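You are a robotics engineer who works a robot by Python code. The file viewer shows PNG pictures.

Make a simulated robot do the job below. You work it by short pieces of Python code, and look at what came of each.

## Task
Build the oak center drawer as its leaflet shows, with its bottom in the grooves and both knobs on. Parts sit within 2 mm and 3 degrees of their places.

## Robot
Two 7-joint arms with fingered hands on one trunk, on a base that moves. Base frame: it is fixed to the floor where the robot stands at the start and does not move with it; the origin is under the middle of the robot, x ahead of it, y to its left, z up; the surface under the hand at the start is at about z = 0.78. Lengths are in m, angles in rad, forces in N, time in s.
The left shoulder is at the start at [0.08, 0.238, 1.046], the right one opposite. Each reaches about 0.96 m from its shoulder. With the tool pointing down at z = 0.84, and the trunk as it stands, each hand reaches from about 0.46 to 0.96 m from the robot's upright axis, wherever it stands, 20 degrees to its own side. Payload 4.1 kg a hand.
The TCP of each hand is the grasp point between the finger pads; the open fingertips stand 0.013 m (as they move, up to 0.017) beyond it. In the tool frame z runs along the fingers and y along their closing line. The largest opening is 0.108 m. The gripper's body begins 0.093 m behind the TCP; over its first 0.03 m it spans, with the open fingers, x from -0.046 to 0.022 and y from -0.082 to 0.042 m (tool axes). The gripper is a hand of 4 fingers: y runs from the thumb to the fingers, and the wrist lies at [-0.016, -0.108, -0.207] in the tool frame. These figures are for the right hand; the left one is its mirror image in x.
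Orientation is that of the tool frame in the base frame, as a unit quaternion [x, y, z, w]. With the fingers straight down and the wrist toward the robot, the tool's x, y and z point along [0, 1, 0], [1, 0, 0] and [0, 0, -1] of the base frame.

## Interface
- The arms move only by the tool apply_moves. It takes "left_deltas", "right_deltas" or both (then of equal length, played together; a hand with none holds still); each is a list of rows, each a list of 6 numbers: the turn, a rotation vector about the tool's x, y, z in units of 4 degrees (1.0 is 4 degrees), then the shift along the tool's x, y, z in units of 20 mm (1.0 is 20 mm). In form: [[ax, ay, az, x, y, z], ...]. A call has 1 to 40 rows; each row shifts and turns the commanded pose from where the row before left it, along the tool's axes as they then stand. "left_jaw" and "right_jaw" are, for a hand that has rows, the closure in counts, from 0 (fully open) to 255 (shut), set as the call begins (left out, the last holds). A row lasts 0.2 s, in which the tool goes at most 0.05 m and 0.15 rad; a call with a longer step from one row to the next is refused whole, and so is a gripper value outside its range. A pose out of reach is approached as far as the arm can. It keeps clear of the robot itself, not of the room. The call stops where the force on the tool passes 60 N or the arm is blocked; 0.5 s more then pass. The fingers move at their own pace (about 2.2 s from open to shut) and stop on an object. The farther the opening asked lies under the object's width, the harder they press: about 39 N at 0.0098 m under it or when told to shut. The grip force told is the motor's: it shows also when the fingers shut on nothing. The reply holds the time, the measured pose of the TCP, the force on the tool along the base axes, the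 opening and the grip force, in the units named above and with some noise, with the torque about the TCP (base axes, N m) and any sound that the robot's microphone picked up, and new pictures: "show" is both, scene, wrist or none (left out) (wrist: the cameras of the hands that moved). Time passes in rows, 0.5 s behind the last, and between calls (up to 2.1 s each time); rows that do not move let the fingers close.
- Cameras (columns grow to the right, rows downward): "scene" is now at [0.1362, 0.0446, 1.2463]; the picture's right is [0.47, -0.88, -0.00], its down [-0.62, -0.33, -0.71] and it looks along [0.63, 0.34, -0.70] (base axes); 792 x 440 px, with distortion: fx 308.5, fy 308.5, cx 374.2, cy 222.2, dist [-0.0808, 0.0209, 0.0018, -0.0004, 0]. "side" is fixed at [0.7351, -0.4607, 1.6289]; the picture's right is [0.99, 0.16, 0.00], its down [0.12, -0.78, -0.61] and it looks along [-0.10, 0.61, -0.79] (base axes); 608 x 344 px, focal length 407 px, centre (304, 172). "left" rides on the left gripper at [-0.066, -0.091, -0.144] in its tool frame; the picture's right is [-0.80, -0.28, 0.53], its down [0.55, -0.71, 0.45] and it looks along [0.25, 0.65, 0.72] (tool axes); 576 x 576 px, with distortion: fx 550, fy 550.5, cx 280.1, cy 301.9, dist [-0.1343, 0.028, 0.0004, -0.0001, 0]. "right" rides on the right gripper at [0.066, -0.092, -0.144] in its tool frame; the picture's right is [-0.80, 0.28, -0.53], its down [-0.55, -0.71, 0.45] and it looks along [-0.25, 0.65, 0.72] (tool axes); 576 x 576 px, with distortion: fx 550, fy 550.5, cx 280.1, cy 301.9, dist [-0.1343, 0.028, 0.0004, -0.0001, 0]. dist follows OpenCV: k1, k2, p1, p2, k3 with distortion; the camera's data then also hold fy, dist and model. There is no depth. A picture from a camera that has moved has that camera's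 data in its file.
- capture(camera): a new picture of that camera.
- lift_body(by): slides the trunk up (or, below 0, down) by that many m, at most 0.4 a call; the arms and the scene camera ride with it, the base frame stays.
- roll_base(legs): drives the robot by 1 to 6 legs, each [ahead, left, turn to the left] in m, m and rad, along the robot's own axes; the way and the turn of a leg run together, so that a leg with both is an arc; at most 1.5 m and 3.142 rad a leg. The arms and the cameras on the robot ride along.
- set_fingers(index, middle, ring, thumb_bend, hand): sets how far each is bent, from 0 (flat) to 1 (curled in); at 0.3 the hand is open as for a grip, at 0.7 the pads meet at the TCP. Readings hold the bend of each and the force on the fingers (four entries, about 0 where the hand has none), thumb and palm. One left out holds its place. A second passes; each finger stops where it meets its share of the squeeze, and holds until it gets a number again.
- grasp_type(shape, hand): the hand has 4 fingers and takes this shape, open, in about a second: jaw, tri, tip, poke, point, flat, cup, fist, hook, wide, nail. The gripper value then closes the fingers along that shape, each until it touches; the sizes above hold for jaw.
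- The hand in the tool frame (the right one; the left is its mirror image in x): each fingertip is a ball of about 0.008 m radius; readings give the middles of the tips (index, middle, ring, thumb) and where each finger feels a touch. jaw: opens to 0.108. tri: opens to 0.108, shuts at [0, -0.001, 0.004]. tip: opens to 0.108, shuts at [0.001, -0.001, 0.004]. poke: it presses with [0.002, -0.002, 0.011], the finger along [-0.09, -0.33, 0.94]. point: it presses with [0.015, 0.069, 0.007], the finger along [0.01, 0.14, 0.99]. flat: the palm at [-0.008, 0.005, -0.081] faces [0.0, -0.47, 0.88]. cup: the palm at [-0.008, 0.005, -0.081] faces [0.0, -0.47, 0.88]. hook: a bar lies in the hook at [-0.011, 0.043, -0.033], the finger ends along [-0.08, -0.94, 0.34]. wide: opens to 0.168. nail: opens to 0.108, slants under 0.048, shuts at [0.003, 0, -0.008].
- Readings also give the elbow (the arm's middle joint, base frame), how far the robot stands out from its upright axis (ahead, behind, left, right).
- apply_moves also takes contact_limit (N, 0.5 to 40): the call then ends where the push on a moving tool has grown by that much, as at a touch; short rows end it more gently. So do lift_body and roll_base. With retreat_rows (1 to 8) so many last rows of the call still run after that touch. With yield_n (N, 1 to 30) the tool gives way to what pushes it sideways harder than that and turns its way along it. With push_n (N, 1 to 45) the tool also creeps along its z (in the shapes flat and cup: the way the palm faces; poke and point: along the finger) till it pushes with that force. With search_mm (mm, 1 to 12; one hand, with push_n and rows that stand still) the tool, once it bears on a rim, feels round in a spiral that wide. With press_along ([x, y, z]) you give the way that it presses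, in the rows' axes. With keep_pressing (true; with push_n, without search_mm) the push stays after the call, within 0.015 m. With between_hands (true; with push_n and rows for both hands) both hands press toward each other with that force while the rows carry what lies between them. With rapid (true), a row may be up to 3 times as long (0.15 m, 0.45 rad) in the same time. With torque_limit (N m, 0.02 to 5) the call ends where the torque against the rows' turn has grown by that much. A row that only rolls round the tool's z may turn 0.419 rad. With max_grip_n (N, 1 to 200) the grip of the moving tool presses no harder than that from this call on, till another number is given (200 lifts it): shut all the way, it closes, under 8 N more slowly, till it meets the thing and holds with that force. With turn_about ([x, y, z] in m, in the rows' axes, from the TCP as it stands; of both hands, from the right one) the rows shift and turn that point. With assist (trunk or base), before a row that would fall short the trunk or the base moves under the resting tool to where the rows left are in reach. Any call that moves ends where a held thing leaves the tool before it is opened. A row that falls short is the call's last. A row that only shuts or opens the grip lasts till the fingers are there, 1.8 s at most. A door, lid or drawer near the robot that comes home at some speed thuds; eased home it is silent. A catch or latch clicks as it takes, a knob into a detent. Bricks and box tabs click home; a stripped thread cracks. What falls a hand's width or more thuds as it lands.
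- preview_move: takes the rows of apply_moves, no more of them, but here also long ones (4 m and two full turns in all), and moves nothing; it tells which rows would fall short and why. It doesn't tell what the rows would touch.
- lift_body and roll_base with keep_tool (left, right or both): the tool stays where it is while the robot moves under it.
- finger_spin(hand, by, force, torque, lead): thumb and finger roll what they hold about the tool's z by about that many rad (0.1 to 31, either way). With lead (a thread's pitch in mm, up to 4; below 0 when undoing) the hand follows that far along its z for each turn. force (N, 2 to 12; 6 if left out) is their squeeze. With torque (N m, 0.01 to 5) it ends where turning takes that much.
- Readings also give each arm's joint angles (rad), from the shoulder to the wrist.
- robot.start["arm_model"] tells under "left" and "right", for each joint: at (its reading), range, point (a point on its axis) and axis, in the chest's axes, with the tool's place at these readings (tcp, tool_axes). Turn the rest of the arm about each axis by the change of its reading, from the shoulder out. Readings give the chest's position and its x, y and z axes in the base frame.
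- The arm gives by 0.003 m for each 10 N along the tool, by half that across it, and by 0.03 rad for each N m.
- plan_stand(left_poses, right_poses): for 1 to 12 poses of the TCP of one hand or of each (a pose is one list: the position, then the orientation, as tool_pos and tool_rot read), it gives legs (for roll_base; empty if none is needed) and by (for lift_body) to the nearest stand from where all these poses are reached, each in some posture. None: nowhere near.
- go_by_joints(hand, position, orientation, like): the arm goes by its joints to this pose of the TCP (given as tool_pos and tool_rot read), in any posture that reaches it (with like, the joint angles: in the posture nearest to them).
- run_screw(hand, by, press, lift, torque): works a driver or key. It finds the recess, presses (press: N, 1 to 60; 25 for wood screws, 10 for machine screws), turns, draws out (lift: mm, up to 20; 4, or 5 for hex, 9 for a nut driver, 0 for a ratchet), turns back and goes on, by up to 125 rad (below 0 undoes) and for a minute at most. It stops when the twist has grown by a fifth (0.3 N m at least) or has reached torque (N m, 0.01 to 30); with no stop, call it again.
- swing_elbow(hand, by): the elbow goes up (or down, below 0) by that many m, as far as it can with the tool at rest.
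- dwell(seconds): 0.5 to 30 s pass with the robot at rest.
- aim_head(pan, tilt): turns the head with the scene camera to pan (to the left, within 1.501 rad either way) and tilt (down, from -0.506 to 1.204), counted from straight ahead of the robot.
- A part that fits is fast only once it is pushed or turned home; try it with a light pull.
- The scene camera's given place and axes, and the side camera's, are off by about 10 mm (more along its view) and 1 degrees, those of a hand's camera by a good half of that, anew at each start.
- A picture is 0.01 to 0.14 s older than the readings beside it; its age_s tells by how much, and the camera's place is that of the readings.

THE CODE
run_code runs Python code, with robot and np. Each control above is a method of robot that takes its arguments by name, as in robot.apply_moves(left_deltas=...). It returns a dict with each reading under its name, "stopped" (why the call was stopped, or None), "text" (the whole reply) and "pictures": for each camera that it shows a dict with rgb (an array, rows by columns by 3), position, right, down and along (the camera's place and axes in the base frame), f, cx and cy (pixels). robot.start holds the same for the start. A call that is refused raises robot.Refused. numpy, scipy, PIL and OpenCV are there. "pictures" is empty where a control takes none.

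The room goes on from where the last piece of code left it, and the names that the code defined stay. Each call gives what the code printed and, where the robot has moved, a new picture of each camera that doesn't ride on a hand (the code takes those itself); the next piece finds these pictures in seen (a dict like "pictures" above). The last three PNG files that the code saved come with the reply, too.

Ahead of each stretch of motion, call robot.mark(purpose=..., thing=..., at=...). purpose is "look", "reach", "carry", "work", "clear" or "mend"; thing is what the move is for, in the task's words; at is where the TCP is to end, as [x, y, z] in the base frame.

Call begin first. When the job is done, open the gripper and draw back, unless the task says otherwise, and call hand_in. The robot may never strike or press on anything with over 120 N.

Request:
begin()

```text
The code runs in /workdir/runs/start0.
t: 0.0
left_tool_pos: [0.5247, 0.4234, 1.0155]
left_tool_rot: [0.707, 0.707, 0.0, 0.0]
left_ft_force: [-0.5, 0.0, 0.3]
left_ft_torque: [0.02, -0.01, 0.01]
left_grip_width: 0.1076
left_grasp_force: 0.0
left_shape: jaw
left_bend: [0.3, 0.3, 0.3, 0.3]
left_finger forces: [0.0, 0.0, 0.0, 0.0, 0.1, 0.1]
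left_fingertips: [[-0.0089, 0.0607, 0.0043], [0.0102, 0.0618, 0.0042], [0.0276, 0.0619, 0.0004], [0.0082, -0.0623, 0.0019]]
left_joint angles: [0.489, 1.501, 0.072, 2.255, 1.407, -1.569, 0.81]
left_elbow: [0.1726, 0.6127, 1.0523]
right_tool_pos: [0.6093, -0.1678, 1.0638]
right_tool_rot: [0.707, 0.707, 0.0, -0.001]
right_ft_force: [-0.1, 1.2, 0.6]
right_ft_torque: [-0.01, -0.01, -0.01]
right_grip_width: 0.1078
right_grasp_force: 0.0
right_shape: jaw
right_bend: [0.3, 0.3, 0.3, 0.3]
right_finger forces: [0.0, 0.1, 0.0, 0.1, 0.1, 0.0]
right_fingertips: [[0.0087, 0.0604, 0.0041], [-0.0096, 0.0617, 0.0042], [-0.0279, 0.0621, -0.0003], [-0.0065, -0.0615, 0.0025]]
right_joint angles: [1.494, 1.047, -0.738, 1.744, -1.88, 1.735, -2.224]
right_elbow: [0.3878, -0.468, 1.1348]
trunk travel left (down, up): [-0.55, 0.39]
robot x, y, heading: [0.0001, -0.004, 0.004]
stands out: [0.692, 0.289, 0.689, 0.547]
chest position: [0.0049, 0.0006, 1.0437]
chest axes: [[1.0, 0.0, -0.0036], [0.0, 1.0, -0.0009], [0.0036, 0.0009, 1.0]]
head pan, tilt: [0.489, 0.773]
at 0 s; pictures: scene, side
```

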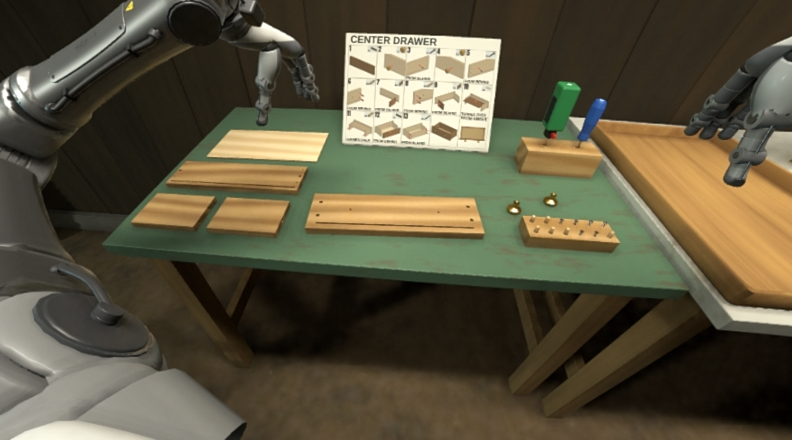

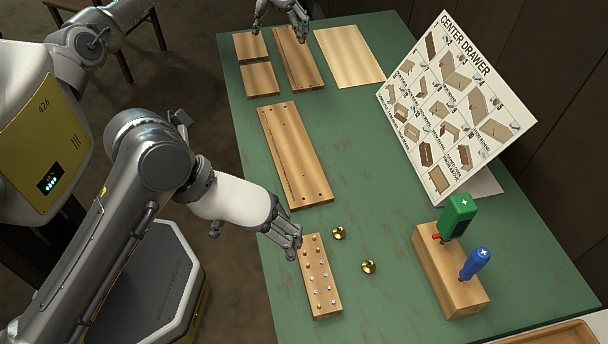

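```python
import cv2, os, json
from PIL import Image
print(robot.start.keys())
print({k:v for k,v in robot.start.items() if k not in ('pictures','text')})
pics={}
for c in ['scene','side','left','right']:
    r=robot.capture(camera=c)
    pics[c]=r['pictures'][c]
    print(c,{k:v for k,v in pics[c].items() if k!='rgb'})
def save(img,name,s=1):
    if s!=1: img=cv2.resize(img,None,fx=s,fy=s,interpolation=cv2.INTER_CUBIC)
    Image.fromarray(img).save(name)
save(pics['scene']['rgb'][25:160,335:510],'leaf.png',7)
save(pics['left']['rgb'],'l.png',1.5)
save(pics['right']['rgb'],'r.png',1.5)
print(os.getcwd())
```

```text
dict_keys(['stopped', 'text', 't', 'left_tool_pos', 'left_tool_rot', 'left_ft_force', 'left_ft_torque', 'left_grip_width', 'left_grasp_force', 'left_shape', 'left_bend', 'left_finger forces', 'left_fingertips', 'left_joint angles', 'left_elbow', 'right_tool_pos', 'right_tool_rot', 'right_ft_force', 'right_ft_torque', 'right_grip_width', 'right_grasp_force', 'right_shape', 'right_bend', 'right_finger forces', 'right_fingertips', 'right_joint angles', 'right_elbow', 'trunk travel left (down, up)', 'robot x, y, heading', 'stands out', 'chest position', 'chest axes', 'head pan, tilt', 'pictures', 'arm_model'])
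{'stopped': None, 't': 0.0, 'left_tool_pos': [0.5247, 0.4234, 1.0155], 'left_tool_rot': [0.707, 0.707, 0.0, 0.0], 'left_ft_force': [-0.5, 0.0, 0.3], 'left_ft_torque': [0.02, -0.01, 0.01], 'left_grip_width': 0.1076, 'left_grasp_force': 0.0, 'left_shape': 'jaw', 'left_bend': [0.3, 0.3, 0.3, 0.3], 'left_finger forces': [0.0, 0.0, 0.0, 0.0, 0.1, 0.1], 'left_fingertips': [[-0.0089, 0.0607, 0.0043], [0.0102, 0.0618, 0.0042], [0.0276, 0.0619, 0.0004], [0.0082, -0.0623, 0.0019]], 'left_joint angles': [0.489, 1.501, 0.072, 2.255, 1.407, -1.569, 0.81], 'left_elbow': [0.1726, 0.6127, 1.0523], 'right_tool_pos': [0.6093, -0.1678, 1.0638], 'right_tool_rot': [0.707, 0.707, 0.0, -0.001], 'right_ft_force': [-0.1, 1.2, 0.6], 'right_ft_torque': [-0.01, -0.01, -0.01], 'right_grip_width': 0.1078, 'right_grasp_force': 0.0, 'right_shape': 'jaw', 'right_bend': [0.3, 0.3, 0.3, 0.3], 'right_finger forces': [0.0, 0.1, 0.0, 0.1, 0.1, 0.0], 'right_fingertips': [[0.0087, 0.0604, 0.0041], [-0.0096, 0.0617, 0.0042], [-0.0279, 0.0621, -0.0003], [-0.0065, -0.0615, 0.0025]], 'right_joint angles': [1.494, 1.047, -0.738, 1.744, -1.88, 1.735, -2.224], 'right_elbow': [0.3878, -0.468, 1.1348], 'trunk travel left (down, up)': [-0.55, 0.39], 'robot x, y, heading': [0.0001, -0.004, 0.004], 'stands out': [0.692, 0.289, 0.689, 0.547], 'chest position': [0.0049, 0.0006, 1.0437], 'chest axes': [[1.0, 0.0, -0.0036], [0.0, 1.0, -0.0009], [0.0036, 0.0009, 1.0]], 'head pan, tilt': [0.489, 0.773], 'arm_model': {'left': {'at': [0.48922, 1.50081, 0.07173, 2.25427, 1.40639, -1.56957, 0.80948], 'range': [[-1.15192, 2.96706], [-0.40143, 2.56563], [-2.56563, 2.56563], [0.03491, 2.51327], [-2.86234, 2.86234], [-2.00713, 2.00713], [-3.00197, 3.00197]], 'point': [[0.0663, 0.1647, 0.0007], [0.0765, 0.2376, 0.0032], [0.096, 0.3507,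 0.0], [0.1683, 0.6106, 0.0087], [0.2474, 0.5555, 0.0623], [0.4082, 0.4379, 0.1845], [0.4416, 0.438, 0.1408]], 'axis': [[0.0011, -0.9551, -0.2964], [0.8811, -0.1393, 0.4519], [-0.17, -0.985, 0.028], [0.5033, -0.1112, -0.8569], [-0.5495, 0.7242, -0.4167], [-0.5755, -0.6896, -0.4396], [-0.6064, -0.0008, 0.7952]], 'slides': [False, False, False, False, False, False, False], 'tcp': [0.5176, 0.4219, -0.0218], 'tool_axes': [[-0.0002, 1.0, 0.0009], [1.0, 0.0002, 0.0057], [0.0057, 0.0009, -1.0]]}, 'right': {'at': [1.494, 1.0465, -0.73845, 1.74376, -1.88042, 1.73451, -2.22337], 'range': [[-1.15192, 2.96706], [-0.40143, 2.56563], [-2.56563, 2.56563], [0.03491, 2.51327], [-2.86234, 2.86234], [-2.00713, 2.00713], [-3.00197, 3.00197]], 'point': [[0.0663, -0.1666, 0.0004], [0.0879, -0.2343, 0.0196], [0.1719, -0.3107, 0.0367], [0.384, -0.4677, 0.0932], [0.4493, -0.4019, 0.1529], [0.4928, -0.1864, 0.2324], [0.5262, -0.1864, 0.1886]], 'axis': [[-0.0011, -0.9556, 0.2947], [-0.0733, -0.2938, -0.9531], [0.7313, -0.6656, 0.1489], [-0.4521, -0.3096, 0.8365], [0.3772, 0.7835, 0.4938], [-0.6321, 0.6075, -0.4811], [0.6064, 0.0013, -0.7952]], 'slides': [False, False, False, False, False, False, False], 'tcp': [0.6022, -0.1699, 0.0261], 'tool_axes': [[-0.0006, 1.0, 0.0012], [1.0, 0.0006, 0.0057], [0.0057, 0.0012, -1.0]]}}}
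scene {'position': array([0.1362, 0.0446, 1.2463]), 'right': array([ 0.4698, -0.8828, -0.0009]), 'down': array([-0.6196, -0.329 , -0.7126]), 'along': array([ 0.6288,  0.3353, -0.7016]), 'f': 308.5, 'cx': 374.2, 'cy': 222.2, 'fy': 308.5, 'dist': array([-0.0808,  0.0209,  0.0018, -0.0004,  0.    ]), 'model': 'radial', 'age_s': 0.047}
side {'position': array([ 0.7351, -0.4607,  1.6289]), 'right': array([0.9875, 0.1576, 0.    ]), 'down': array([ 0.1243, -0.779 , -0.6146]), 'along': array([-0.0969,  0.6069, -0.7888]), 'f': 407.0, 'cx': 304.0, 'cy': 172.0, 'age_s': 0.041}
left {'position': array([0.4338, 0.3588, 1.1612]), 'right': array([-0.2841, -0.7987, -0.5304]), 'down': array([-0.7062,  0.5485, -0.4478]), 'along': array([ 0.6485,  0.2473, -0.7199]), 'f': 550.0, 'cx': 280.1, 'cy': 301.9, 'fy': 550.5, 'dist': array([-1.343e-01,  2.800e-02,  4.000e-04, -1.000e-04,  0.000e+00]), 'model': 'radial', 'age_s': 0.054}
right {'position': array([ 0.5183, -0.1025,  1.2103]), 'right': array([ 0.2844, -0.7969,  0.533 ]), 'down': array([-0.7057, -0.5503, -0.4463]), 'along': array([ 0.6489, -0.2492, -0.7188]), 'f': 550.0, 'cx': 280.1, 'cy': 301.9, 'fy': 550.5, 'dist': array([-1.343e-01,  2.800e-02,  4.000e-04, -1.000e-04,  0.000e+00]), 'model': 'radial', 'age_s': 0.028}
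/workdir/runs/start0
at 0 s; pictures: leaf.png, l.png, r.png
```

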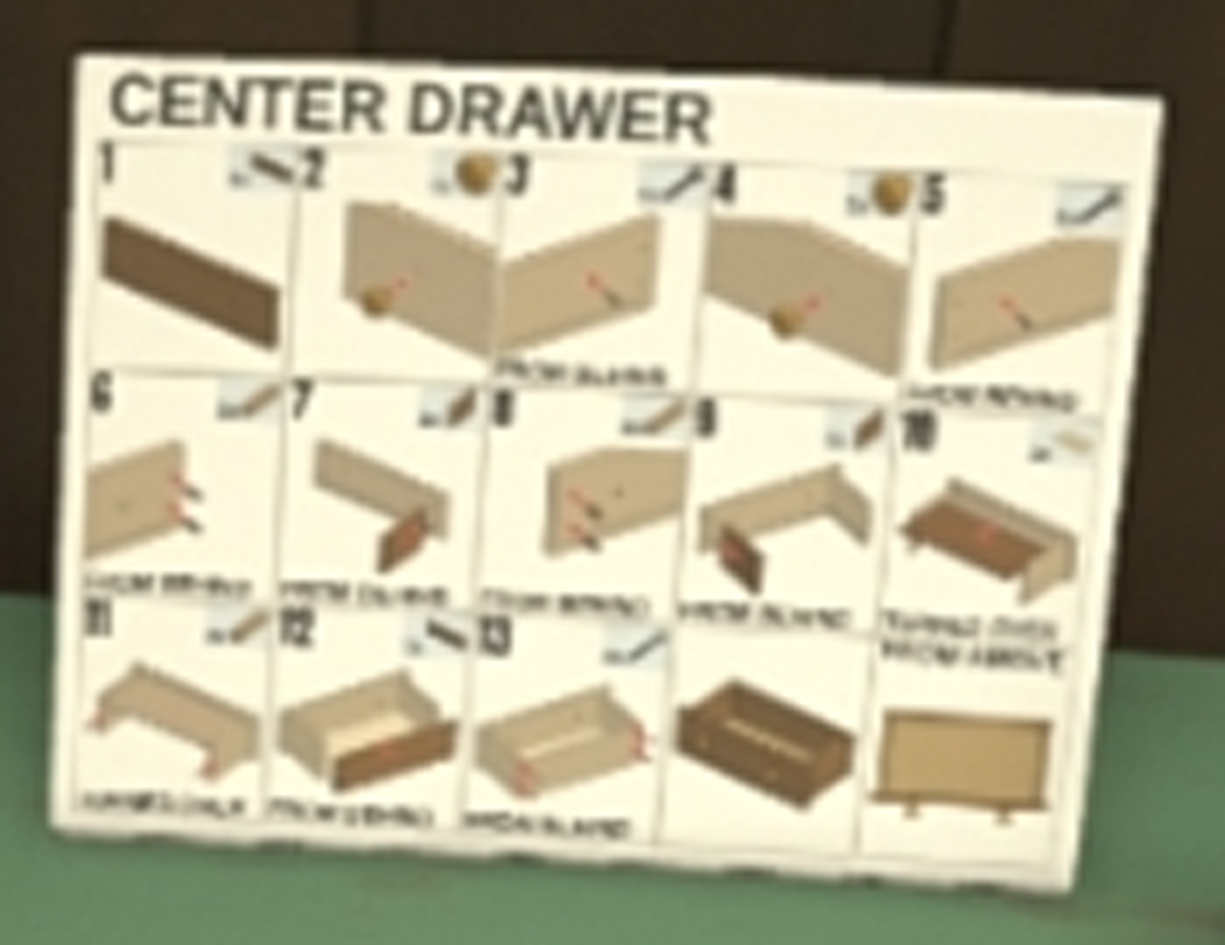

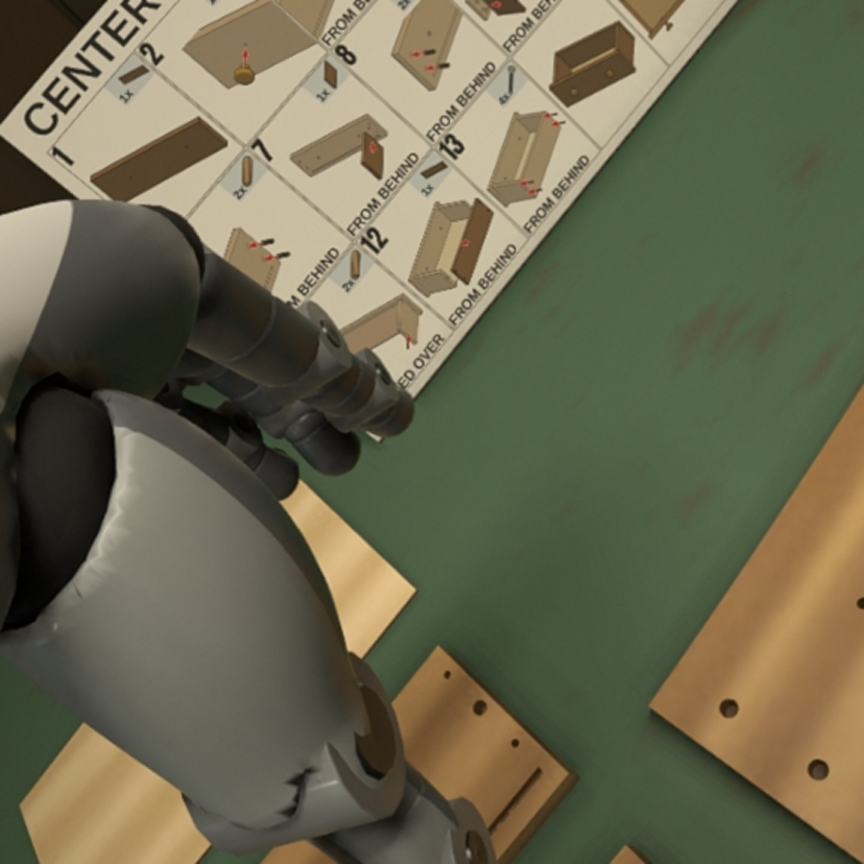

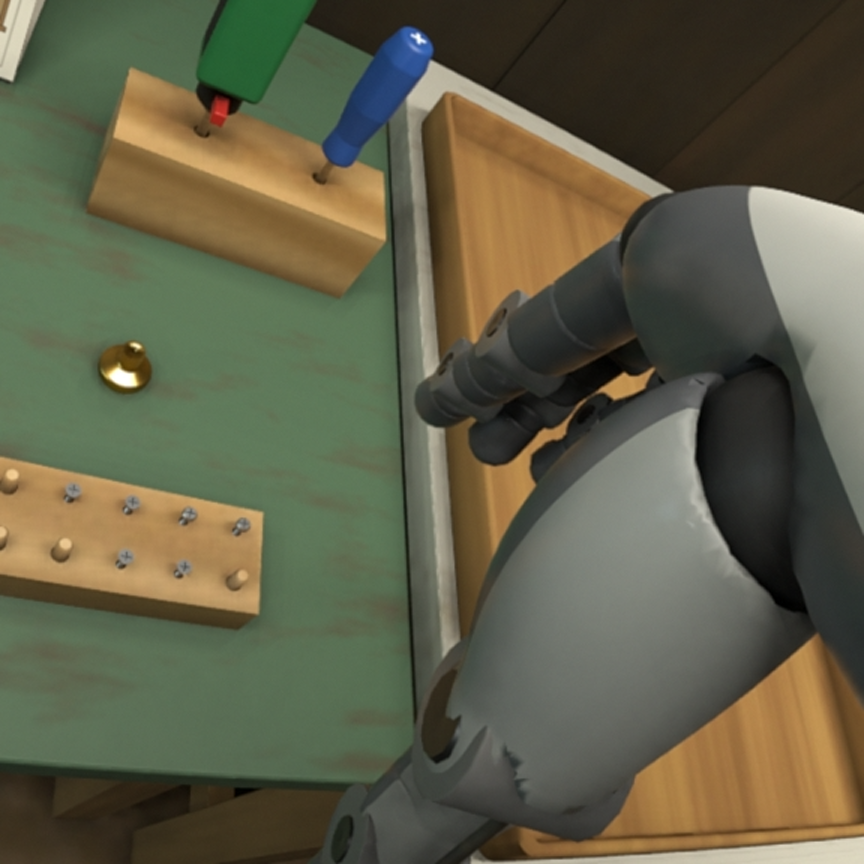

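```python
import numpy as np
from scipy.spatial.transform import Rotation as Rot
np.set_printoptions(precision=4,suppress=True,linewidth=160)
def cap(c,n=1):
    acc=None
    for i in range(n):
        p=robot.capture(camera=c)['pictures'][c]
        acc=p['rgb'].astype(np.float32) if acc is None else acc+p['rgb']
    p=dict(p); p['rgb']=(acc/n+0.5).clip(0,255).astype(np.uint8); p['name']=c
    return p
def camR(p):
    R=np.array([p['right'],p['down'],p['along']],float).T
    U,_,Vt=np.linalg.svd(R); return U@Vt
def camK(p): return np.array([[p['f'],0,p['cx']],[0,p.get('fy',p['f']),p['cy']],[0,0,1.]])
def camD(p): return np.array(p.get('dist',np.zeros(5)),float)
def proj(p,P):
    P=np.atleast_2d(np.array(P,float)); Q=(P-p['position'])@camR(p)
    x=Q[:,0]/Q[:,2]; y=Q[:,1]/Q[:,2]; k1,k2,p1,p2,k3=camD(p); r2=x*x+y*y
    f=1+k1*r2+k2*r2**2+k3*r2**3
    xd=x*f+2*p1*x*y+p2*(r2+2*x*x); yd=y*f+p1*(r2+2*y*y)+2*p2*x*y
    K=camK(p); return np.c_[K[0,0]*xd+K[0,2],K[1,1]*yd+K[1,2]]
def ray(p,uv):
    uv=np.array(uv,float).reshape(-1,1,2)
    n=cv2.undistortPointsIter(uv,camK(p),camD(p),None,None,(3,50,1e-9)).reshape(-1,2)
    d=np.c_[n,np.ones(len(n))]@camR(p).T
    return d/np.linalg.norm(d,axis=1,keepdims=True)
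def onz(p,uv,z):
    d=ray(p,uv); t=(z-p['position'][2])/d[:,2]
    return p['position']+d*t[:,None]
def tri(obs):
    A=np.zeros((3,3)); b=np.zeros(3)
    for p,uv in obs:
        d=ray(p,uv)[0]; M=np.eye(3)-np.outer(d,d); A+=M; b+=M@p['position']
    X=np.linalg.solve(A,b)
    return X,[np.round(proj(p,X)[0]-uv,1) for p,uv in obs]
def crop(p,box,s,name,grid=None):
    img=p['rgb'] if isinstance(p,dict) else p
    x0,y0,x1,y1=box
    im=cv2.resize(img[y0:y1,x0:x1],None,fx=s,fy=s,interpolation=cv2.INTER_CUBIC).copy()
    if grid:
        for x in range((x0//grid+1)*grid,x1,grid):
            X=int((x-x0+0.5)*s); cv2.line(im,(X,0),(X,8),(0,255,255),1); cv2.putText(im,str(x),(X-12,20),0,0.4,(0,255,255),1)
        for y in range((y0//grid+1)*grid,y1,grid):
            Y=int((y-y0+0.5)*s); cv2.line(im,(0,Y),(8,Y),(0,255,255),1); cv2.putText(im,str(y),(10,Y+4),0,0.4,(0,255,255),1)
    if name: Image.fromarray(im).save(name)
    return im
P0={c:cap(c,8) for c in ['scene','side','left','right']}
# leaflet rectified from left cam
im=P0['left']['rgb']
M=cv2.getRotationMatrix2D((230,120),-45,3.2); M[:,2]+=np.array([560,300])
Image.fromarray(cv2.warpAffine(im,M,(1700,900),flags=cv2.INTER_CUBIC)).save('leafL.png')
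src=np.float32([[444,9],[537,121],[434,207],[376,94]]); dst=np.float32([[0,0],[1400,0],[1400,1000],[0,1000]])
Image.fromarray(cv2.warpPerspective(P0['side']['rgb'],cv2.getPerspectiveTransform(src,dst),(1400,1000),flags=cv2.INTER_CUBIC)).save('leafS.png')
crop(P0['scene'],(100,110,640,270),3,'sc.png',20)
```

```text
at 0 s; pictures: leafL.png, leafS.png, sc.png
```

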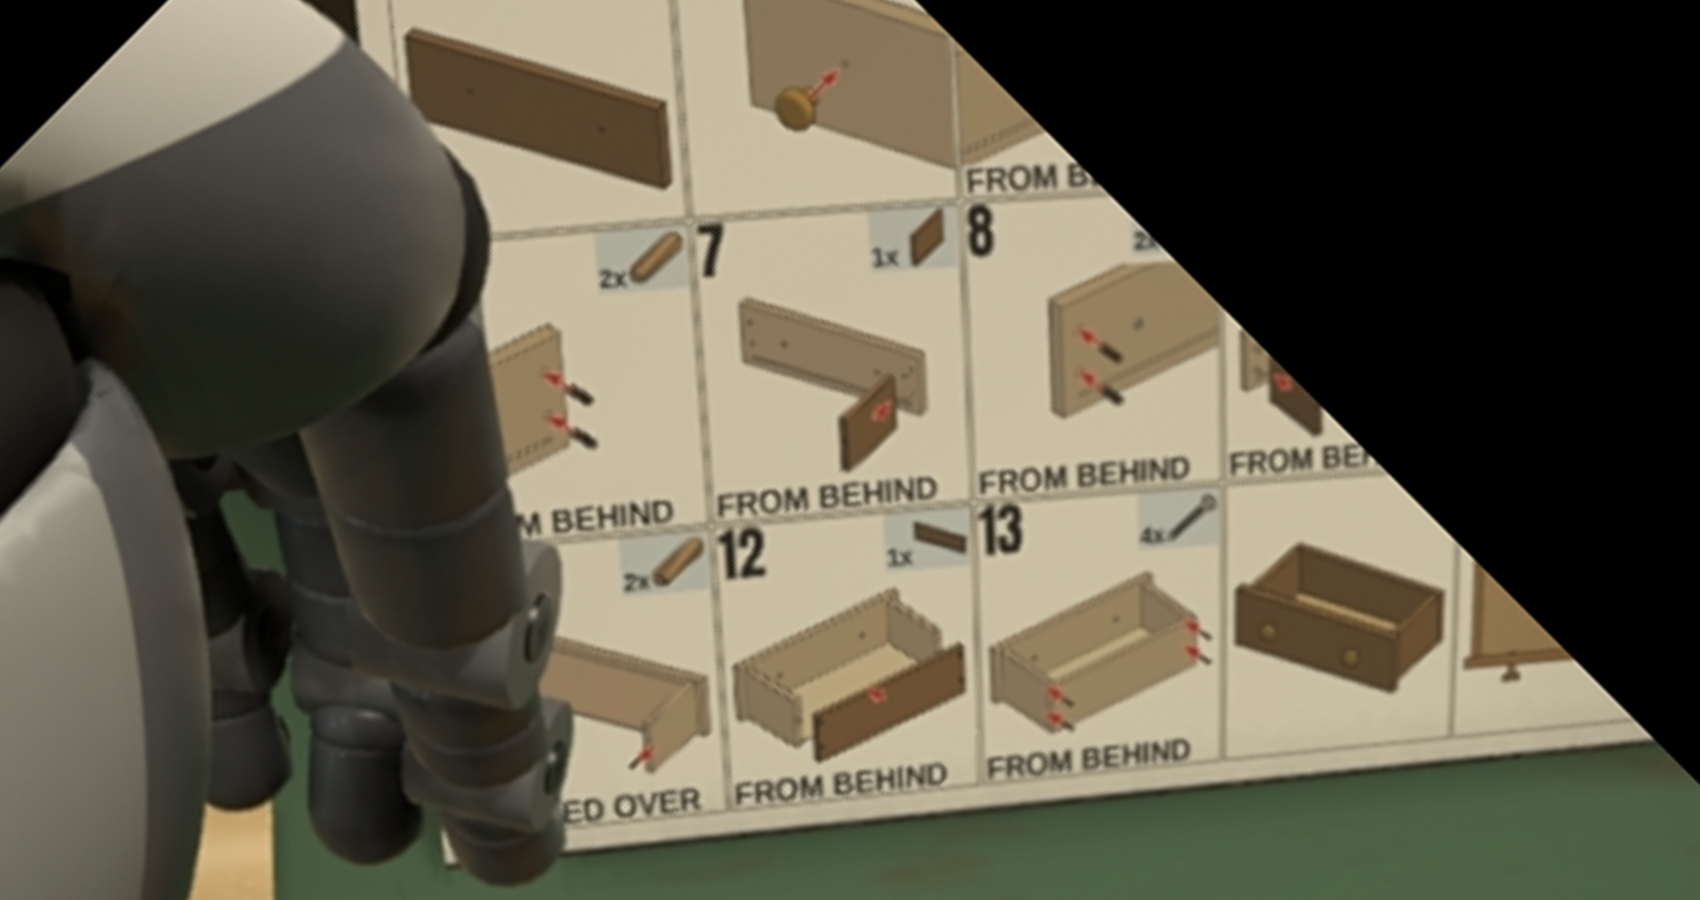

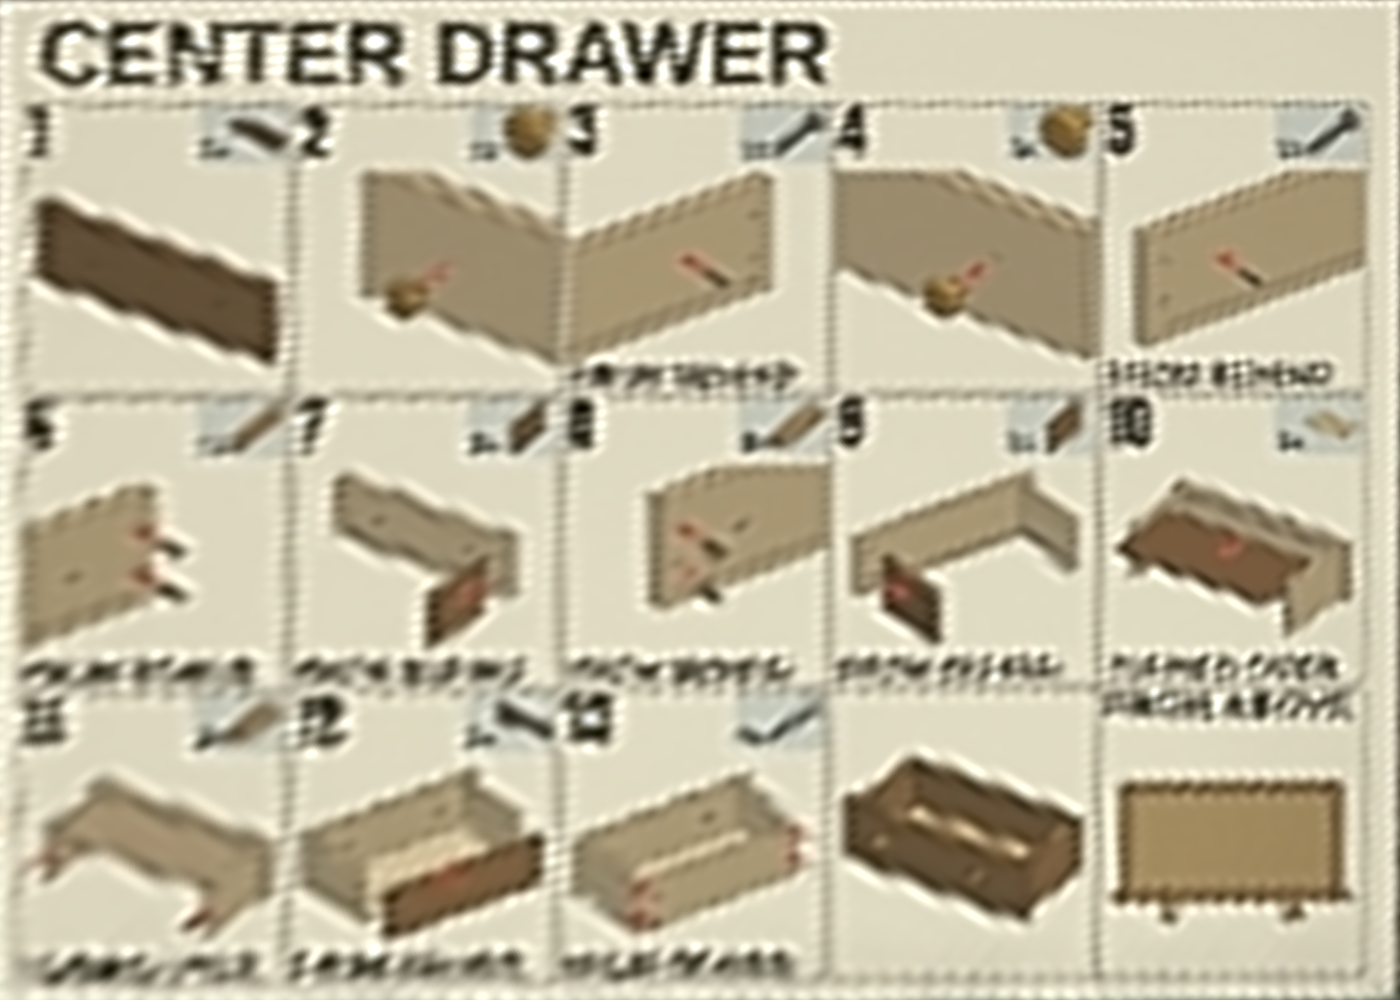

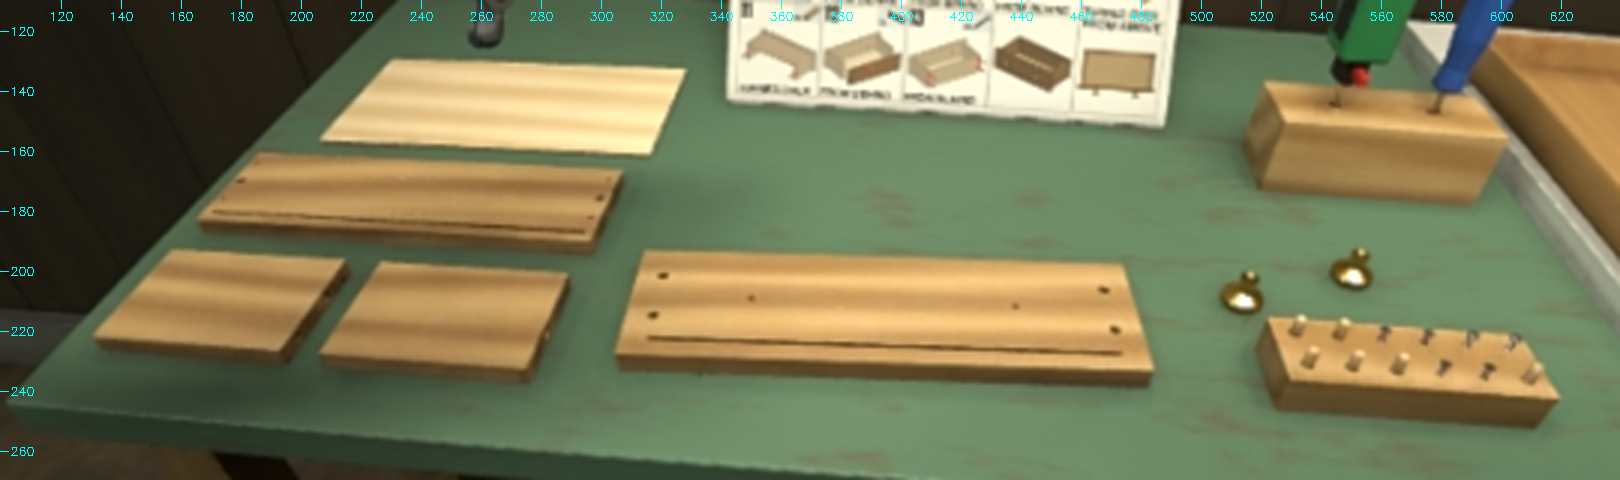

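```python
def topview(p,z,xr,yr,res=0.001,name=None,step=0.05):
    xs=np.arange(xr[1],xr[0],-res); ys=np.arange(yr[1],yr[0],-res)
    Y,X=np.meshgrid(ys,xs)
    P=np.c_[X.ravel(),Y.ravel(),np.full(X.size,z)]
    uv=proj(p,P).astype(np.float32)
    Q=(P-p['position'])@camR(p)
    bad=(Q[:,2]<0.02)|(np.hypot(Q[:,0],Q[:,1])>1.8*Q[:,2])
    uv[bad]=-10
    im=cv2.remap(p['rgb'],uv[:,0].reshape(X.shape),uv[:,1].reshape(X.shape),cv2.INTER_CUBIC).copy()
    for x in np.arange(np.ceil(xr[0]/step)*step,xr[1],step):
        r=int(round((xr[1]-x)/res)); cv2.line(im,(0,r),(10,r),(0,255,255),1); cv2.putText(im,'%.3f'%x,(12,r+4),0,0.4,(0,255,255),1)
    for y in np.arange(np.ceil(yr[0]/step)*step,yr[1],step):
        c=int(round((yr[1]-y)/res)); cv2.line(im,(c,0),(c,10),(0,255,255),1); cv2.putText(im,'%.2f'%y,(c-16,22),0,0.4,(0,255,255),1)
    if name: Image.fromarray(im).save(name)
    return im
topview(P0['scene'],0.795,(0.15,1.15),(-0.45,0.9),0.001,'t1.png');
topview(P0['side'],0.795,(0.15,1.15),(-0.45,0.9),0.001,'t2.png');
crop(P0['side'],(210,0,520,344),4,'sd.png',20);
```

```text
at 0 s; pictures: t1.png, t2.png, sd.png
```

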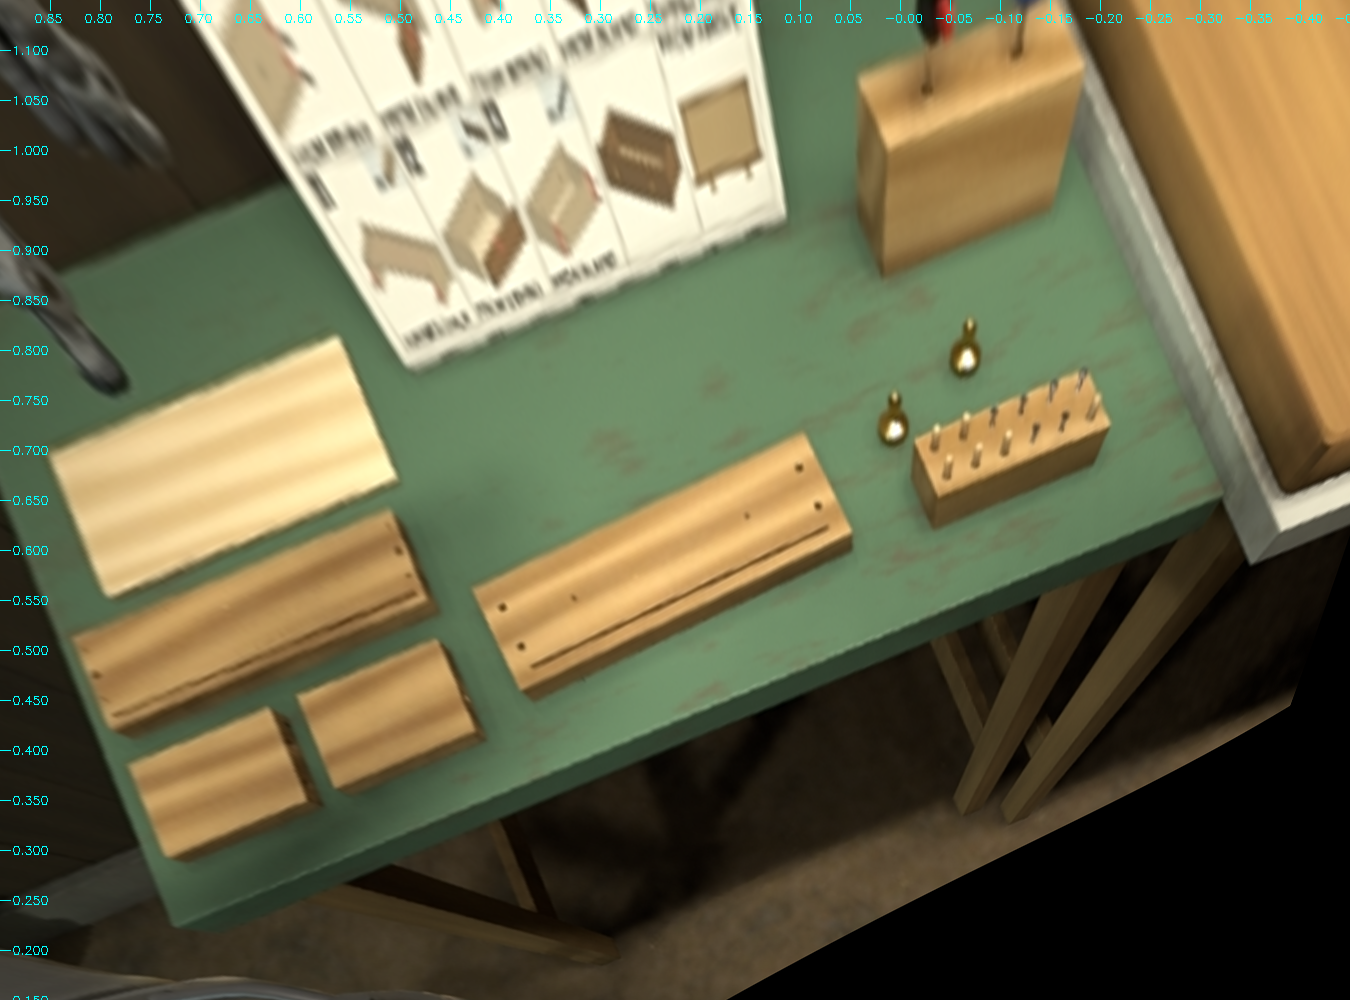

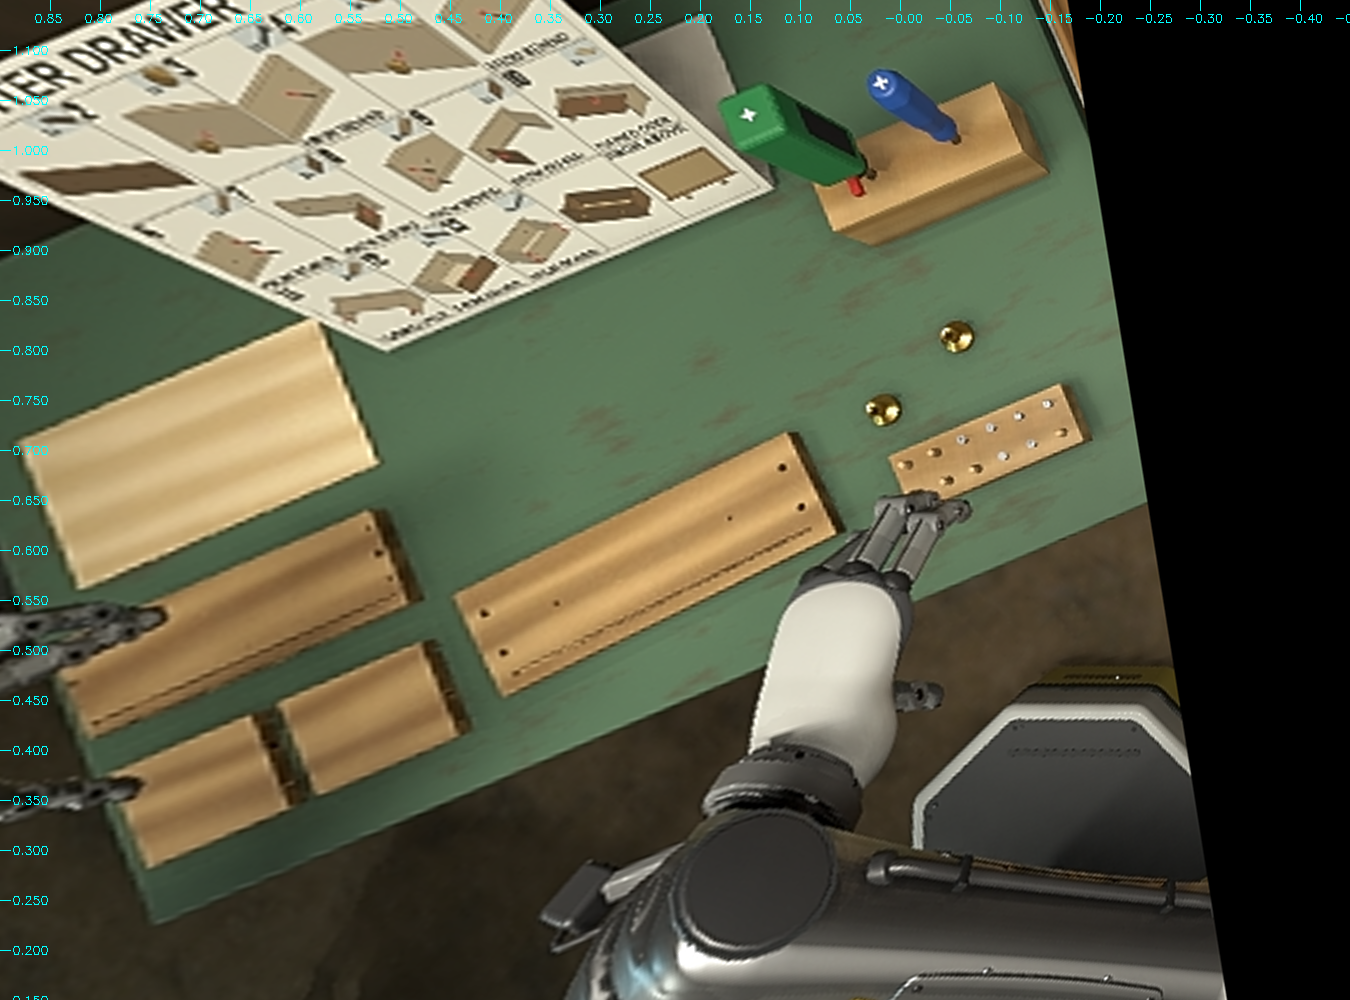

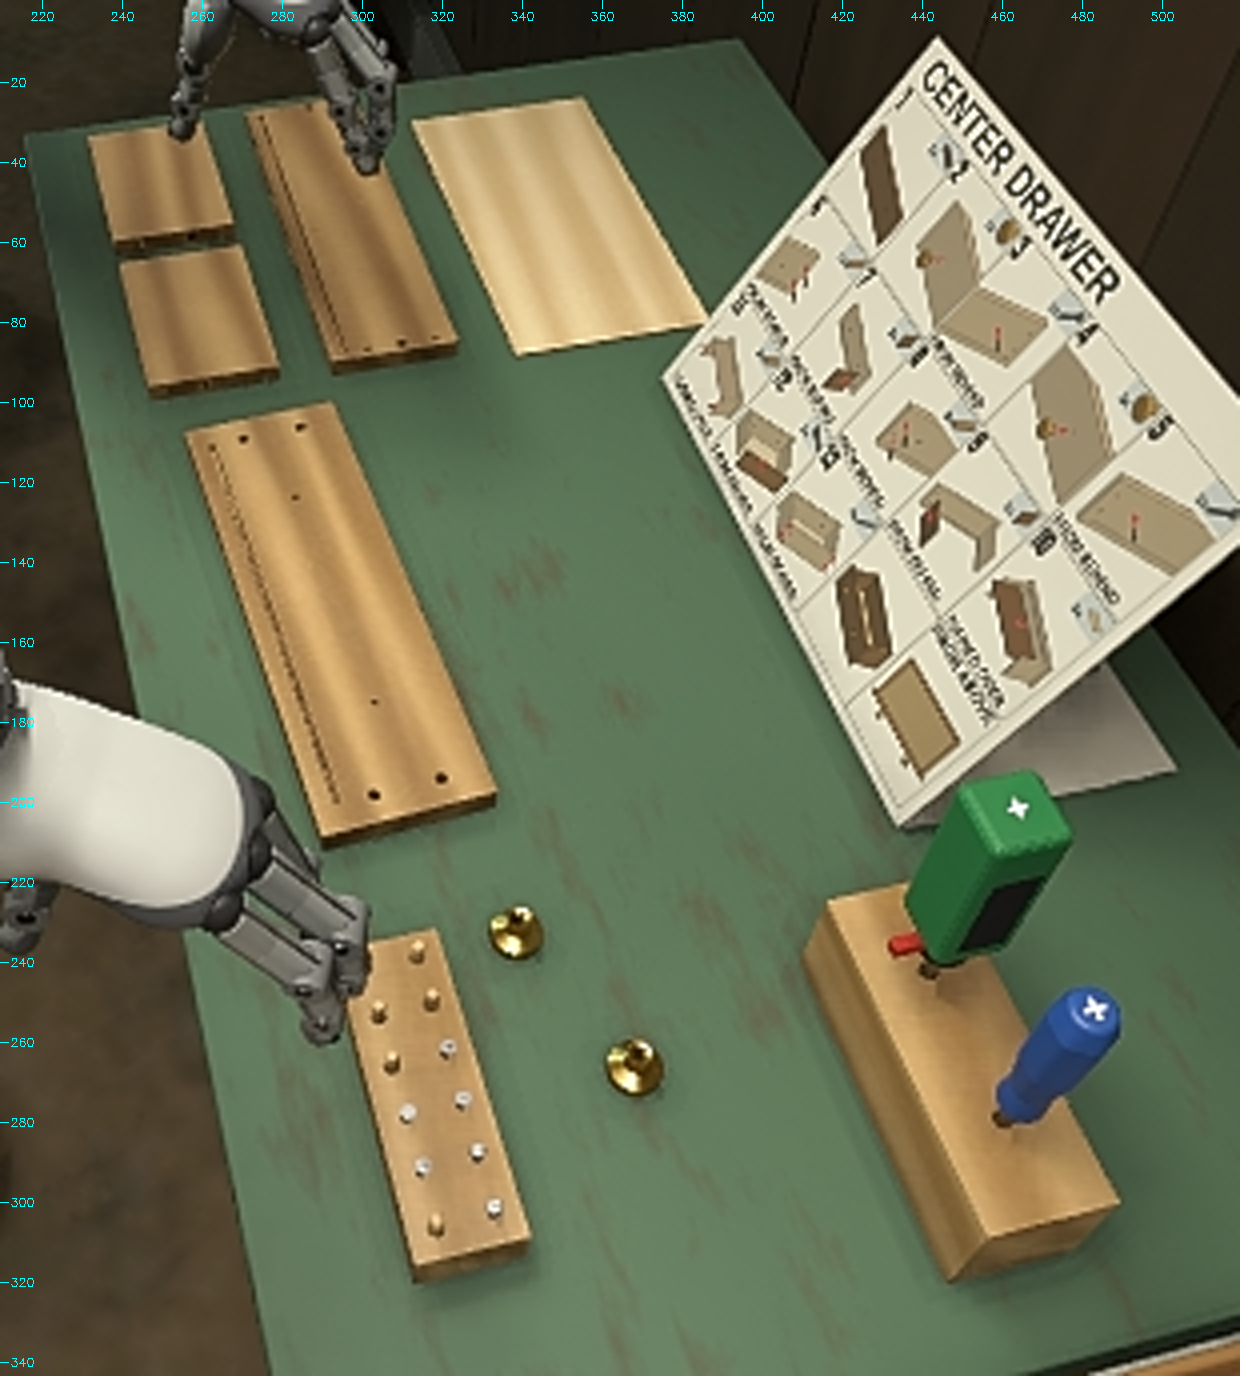

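```python
P0={c:cap(c,24) for c in ['scene','side','left','right']}
a=crop(P0['side'],(225,20,330,105),9,None,10)
b=crop(P0['scene'],(125,150,320,245),7,None,10)
def stack(ims,name,axis=0):
    if axis==0:
        W=max(i.shape[1] for i in ims); ims=[np.pad(i,((0,4),(0,W-i.shape[1]),(0,0))) for i in ims]
    else:
        H=max(i.shape[0] for i in ims); ims=[np.pad(i,((0,H-i.shape[0]),(0,4),(0,0))) for i in ims]
    im=np.concatenate(ims,axis)
    if name: Image.fromarray(im).save(name)
    return im
def gam(im,g=0.6): return (255*(im/255.)**g).astype(np.uint8)
stack([gam(a),gam(b)],'a.png')
crop(P0['right'],(0,200,200,430),6,'b.png',20)
crop(P0['right'],(40,0,300,210),5,'c.png',20);
```

```text
at 0 s; pictures: a.png, b.png, c.png
```

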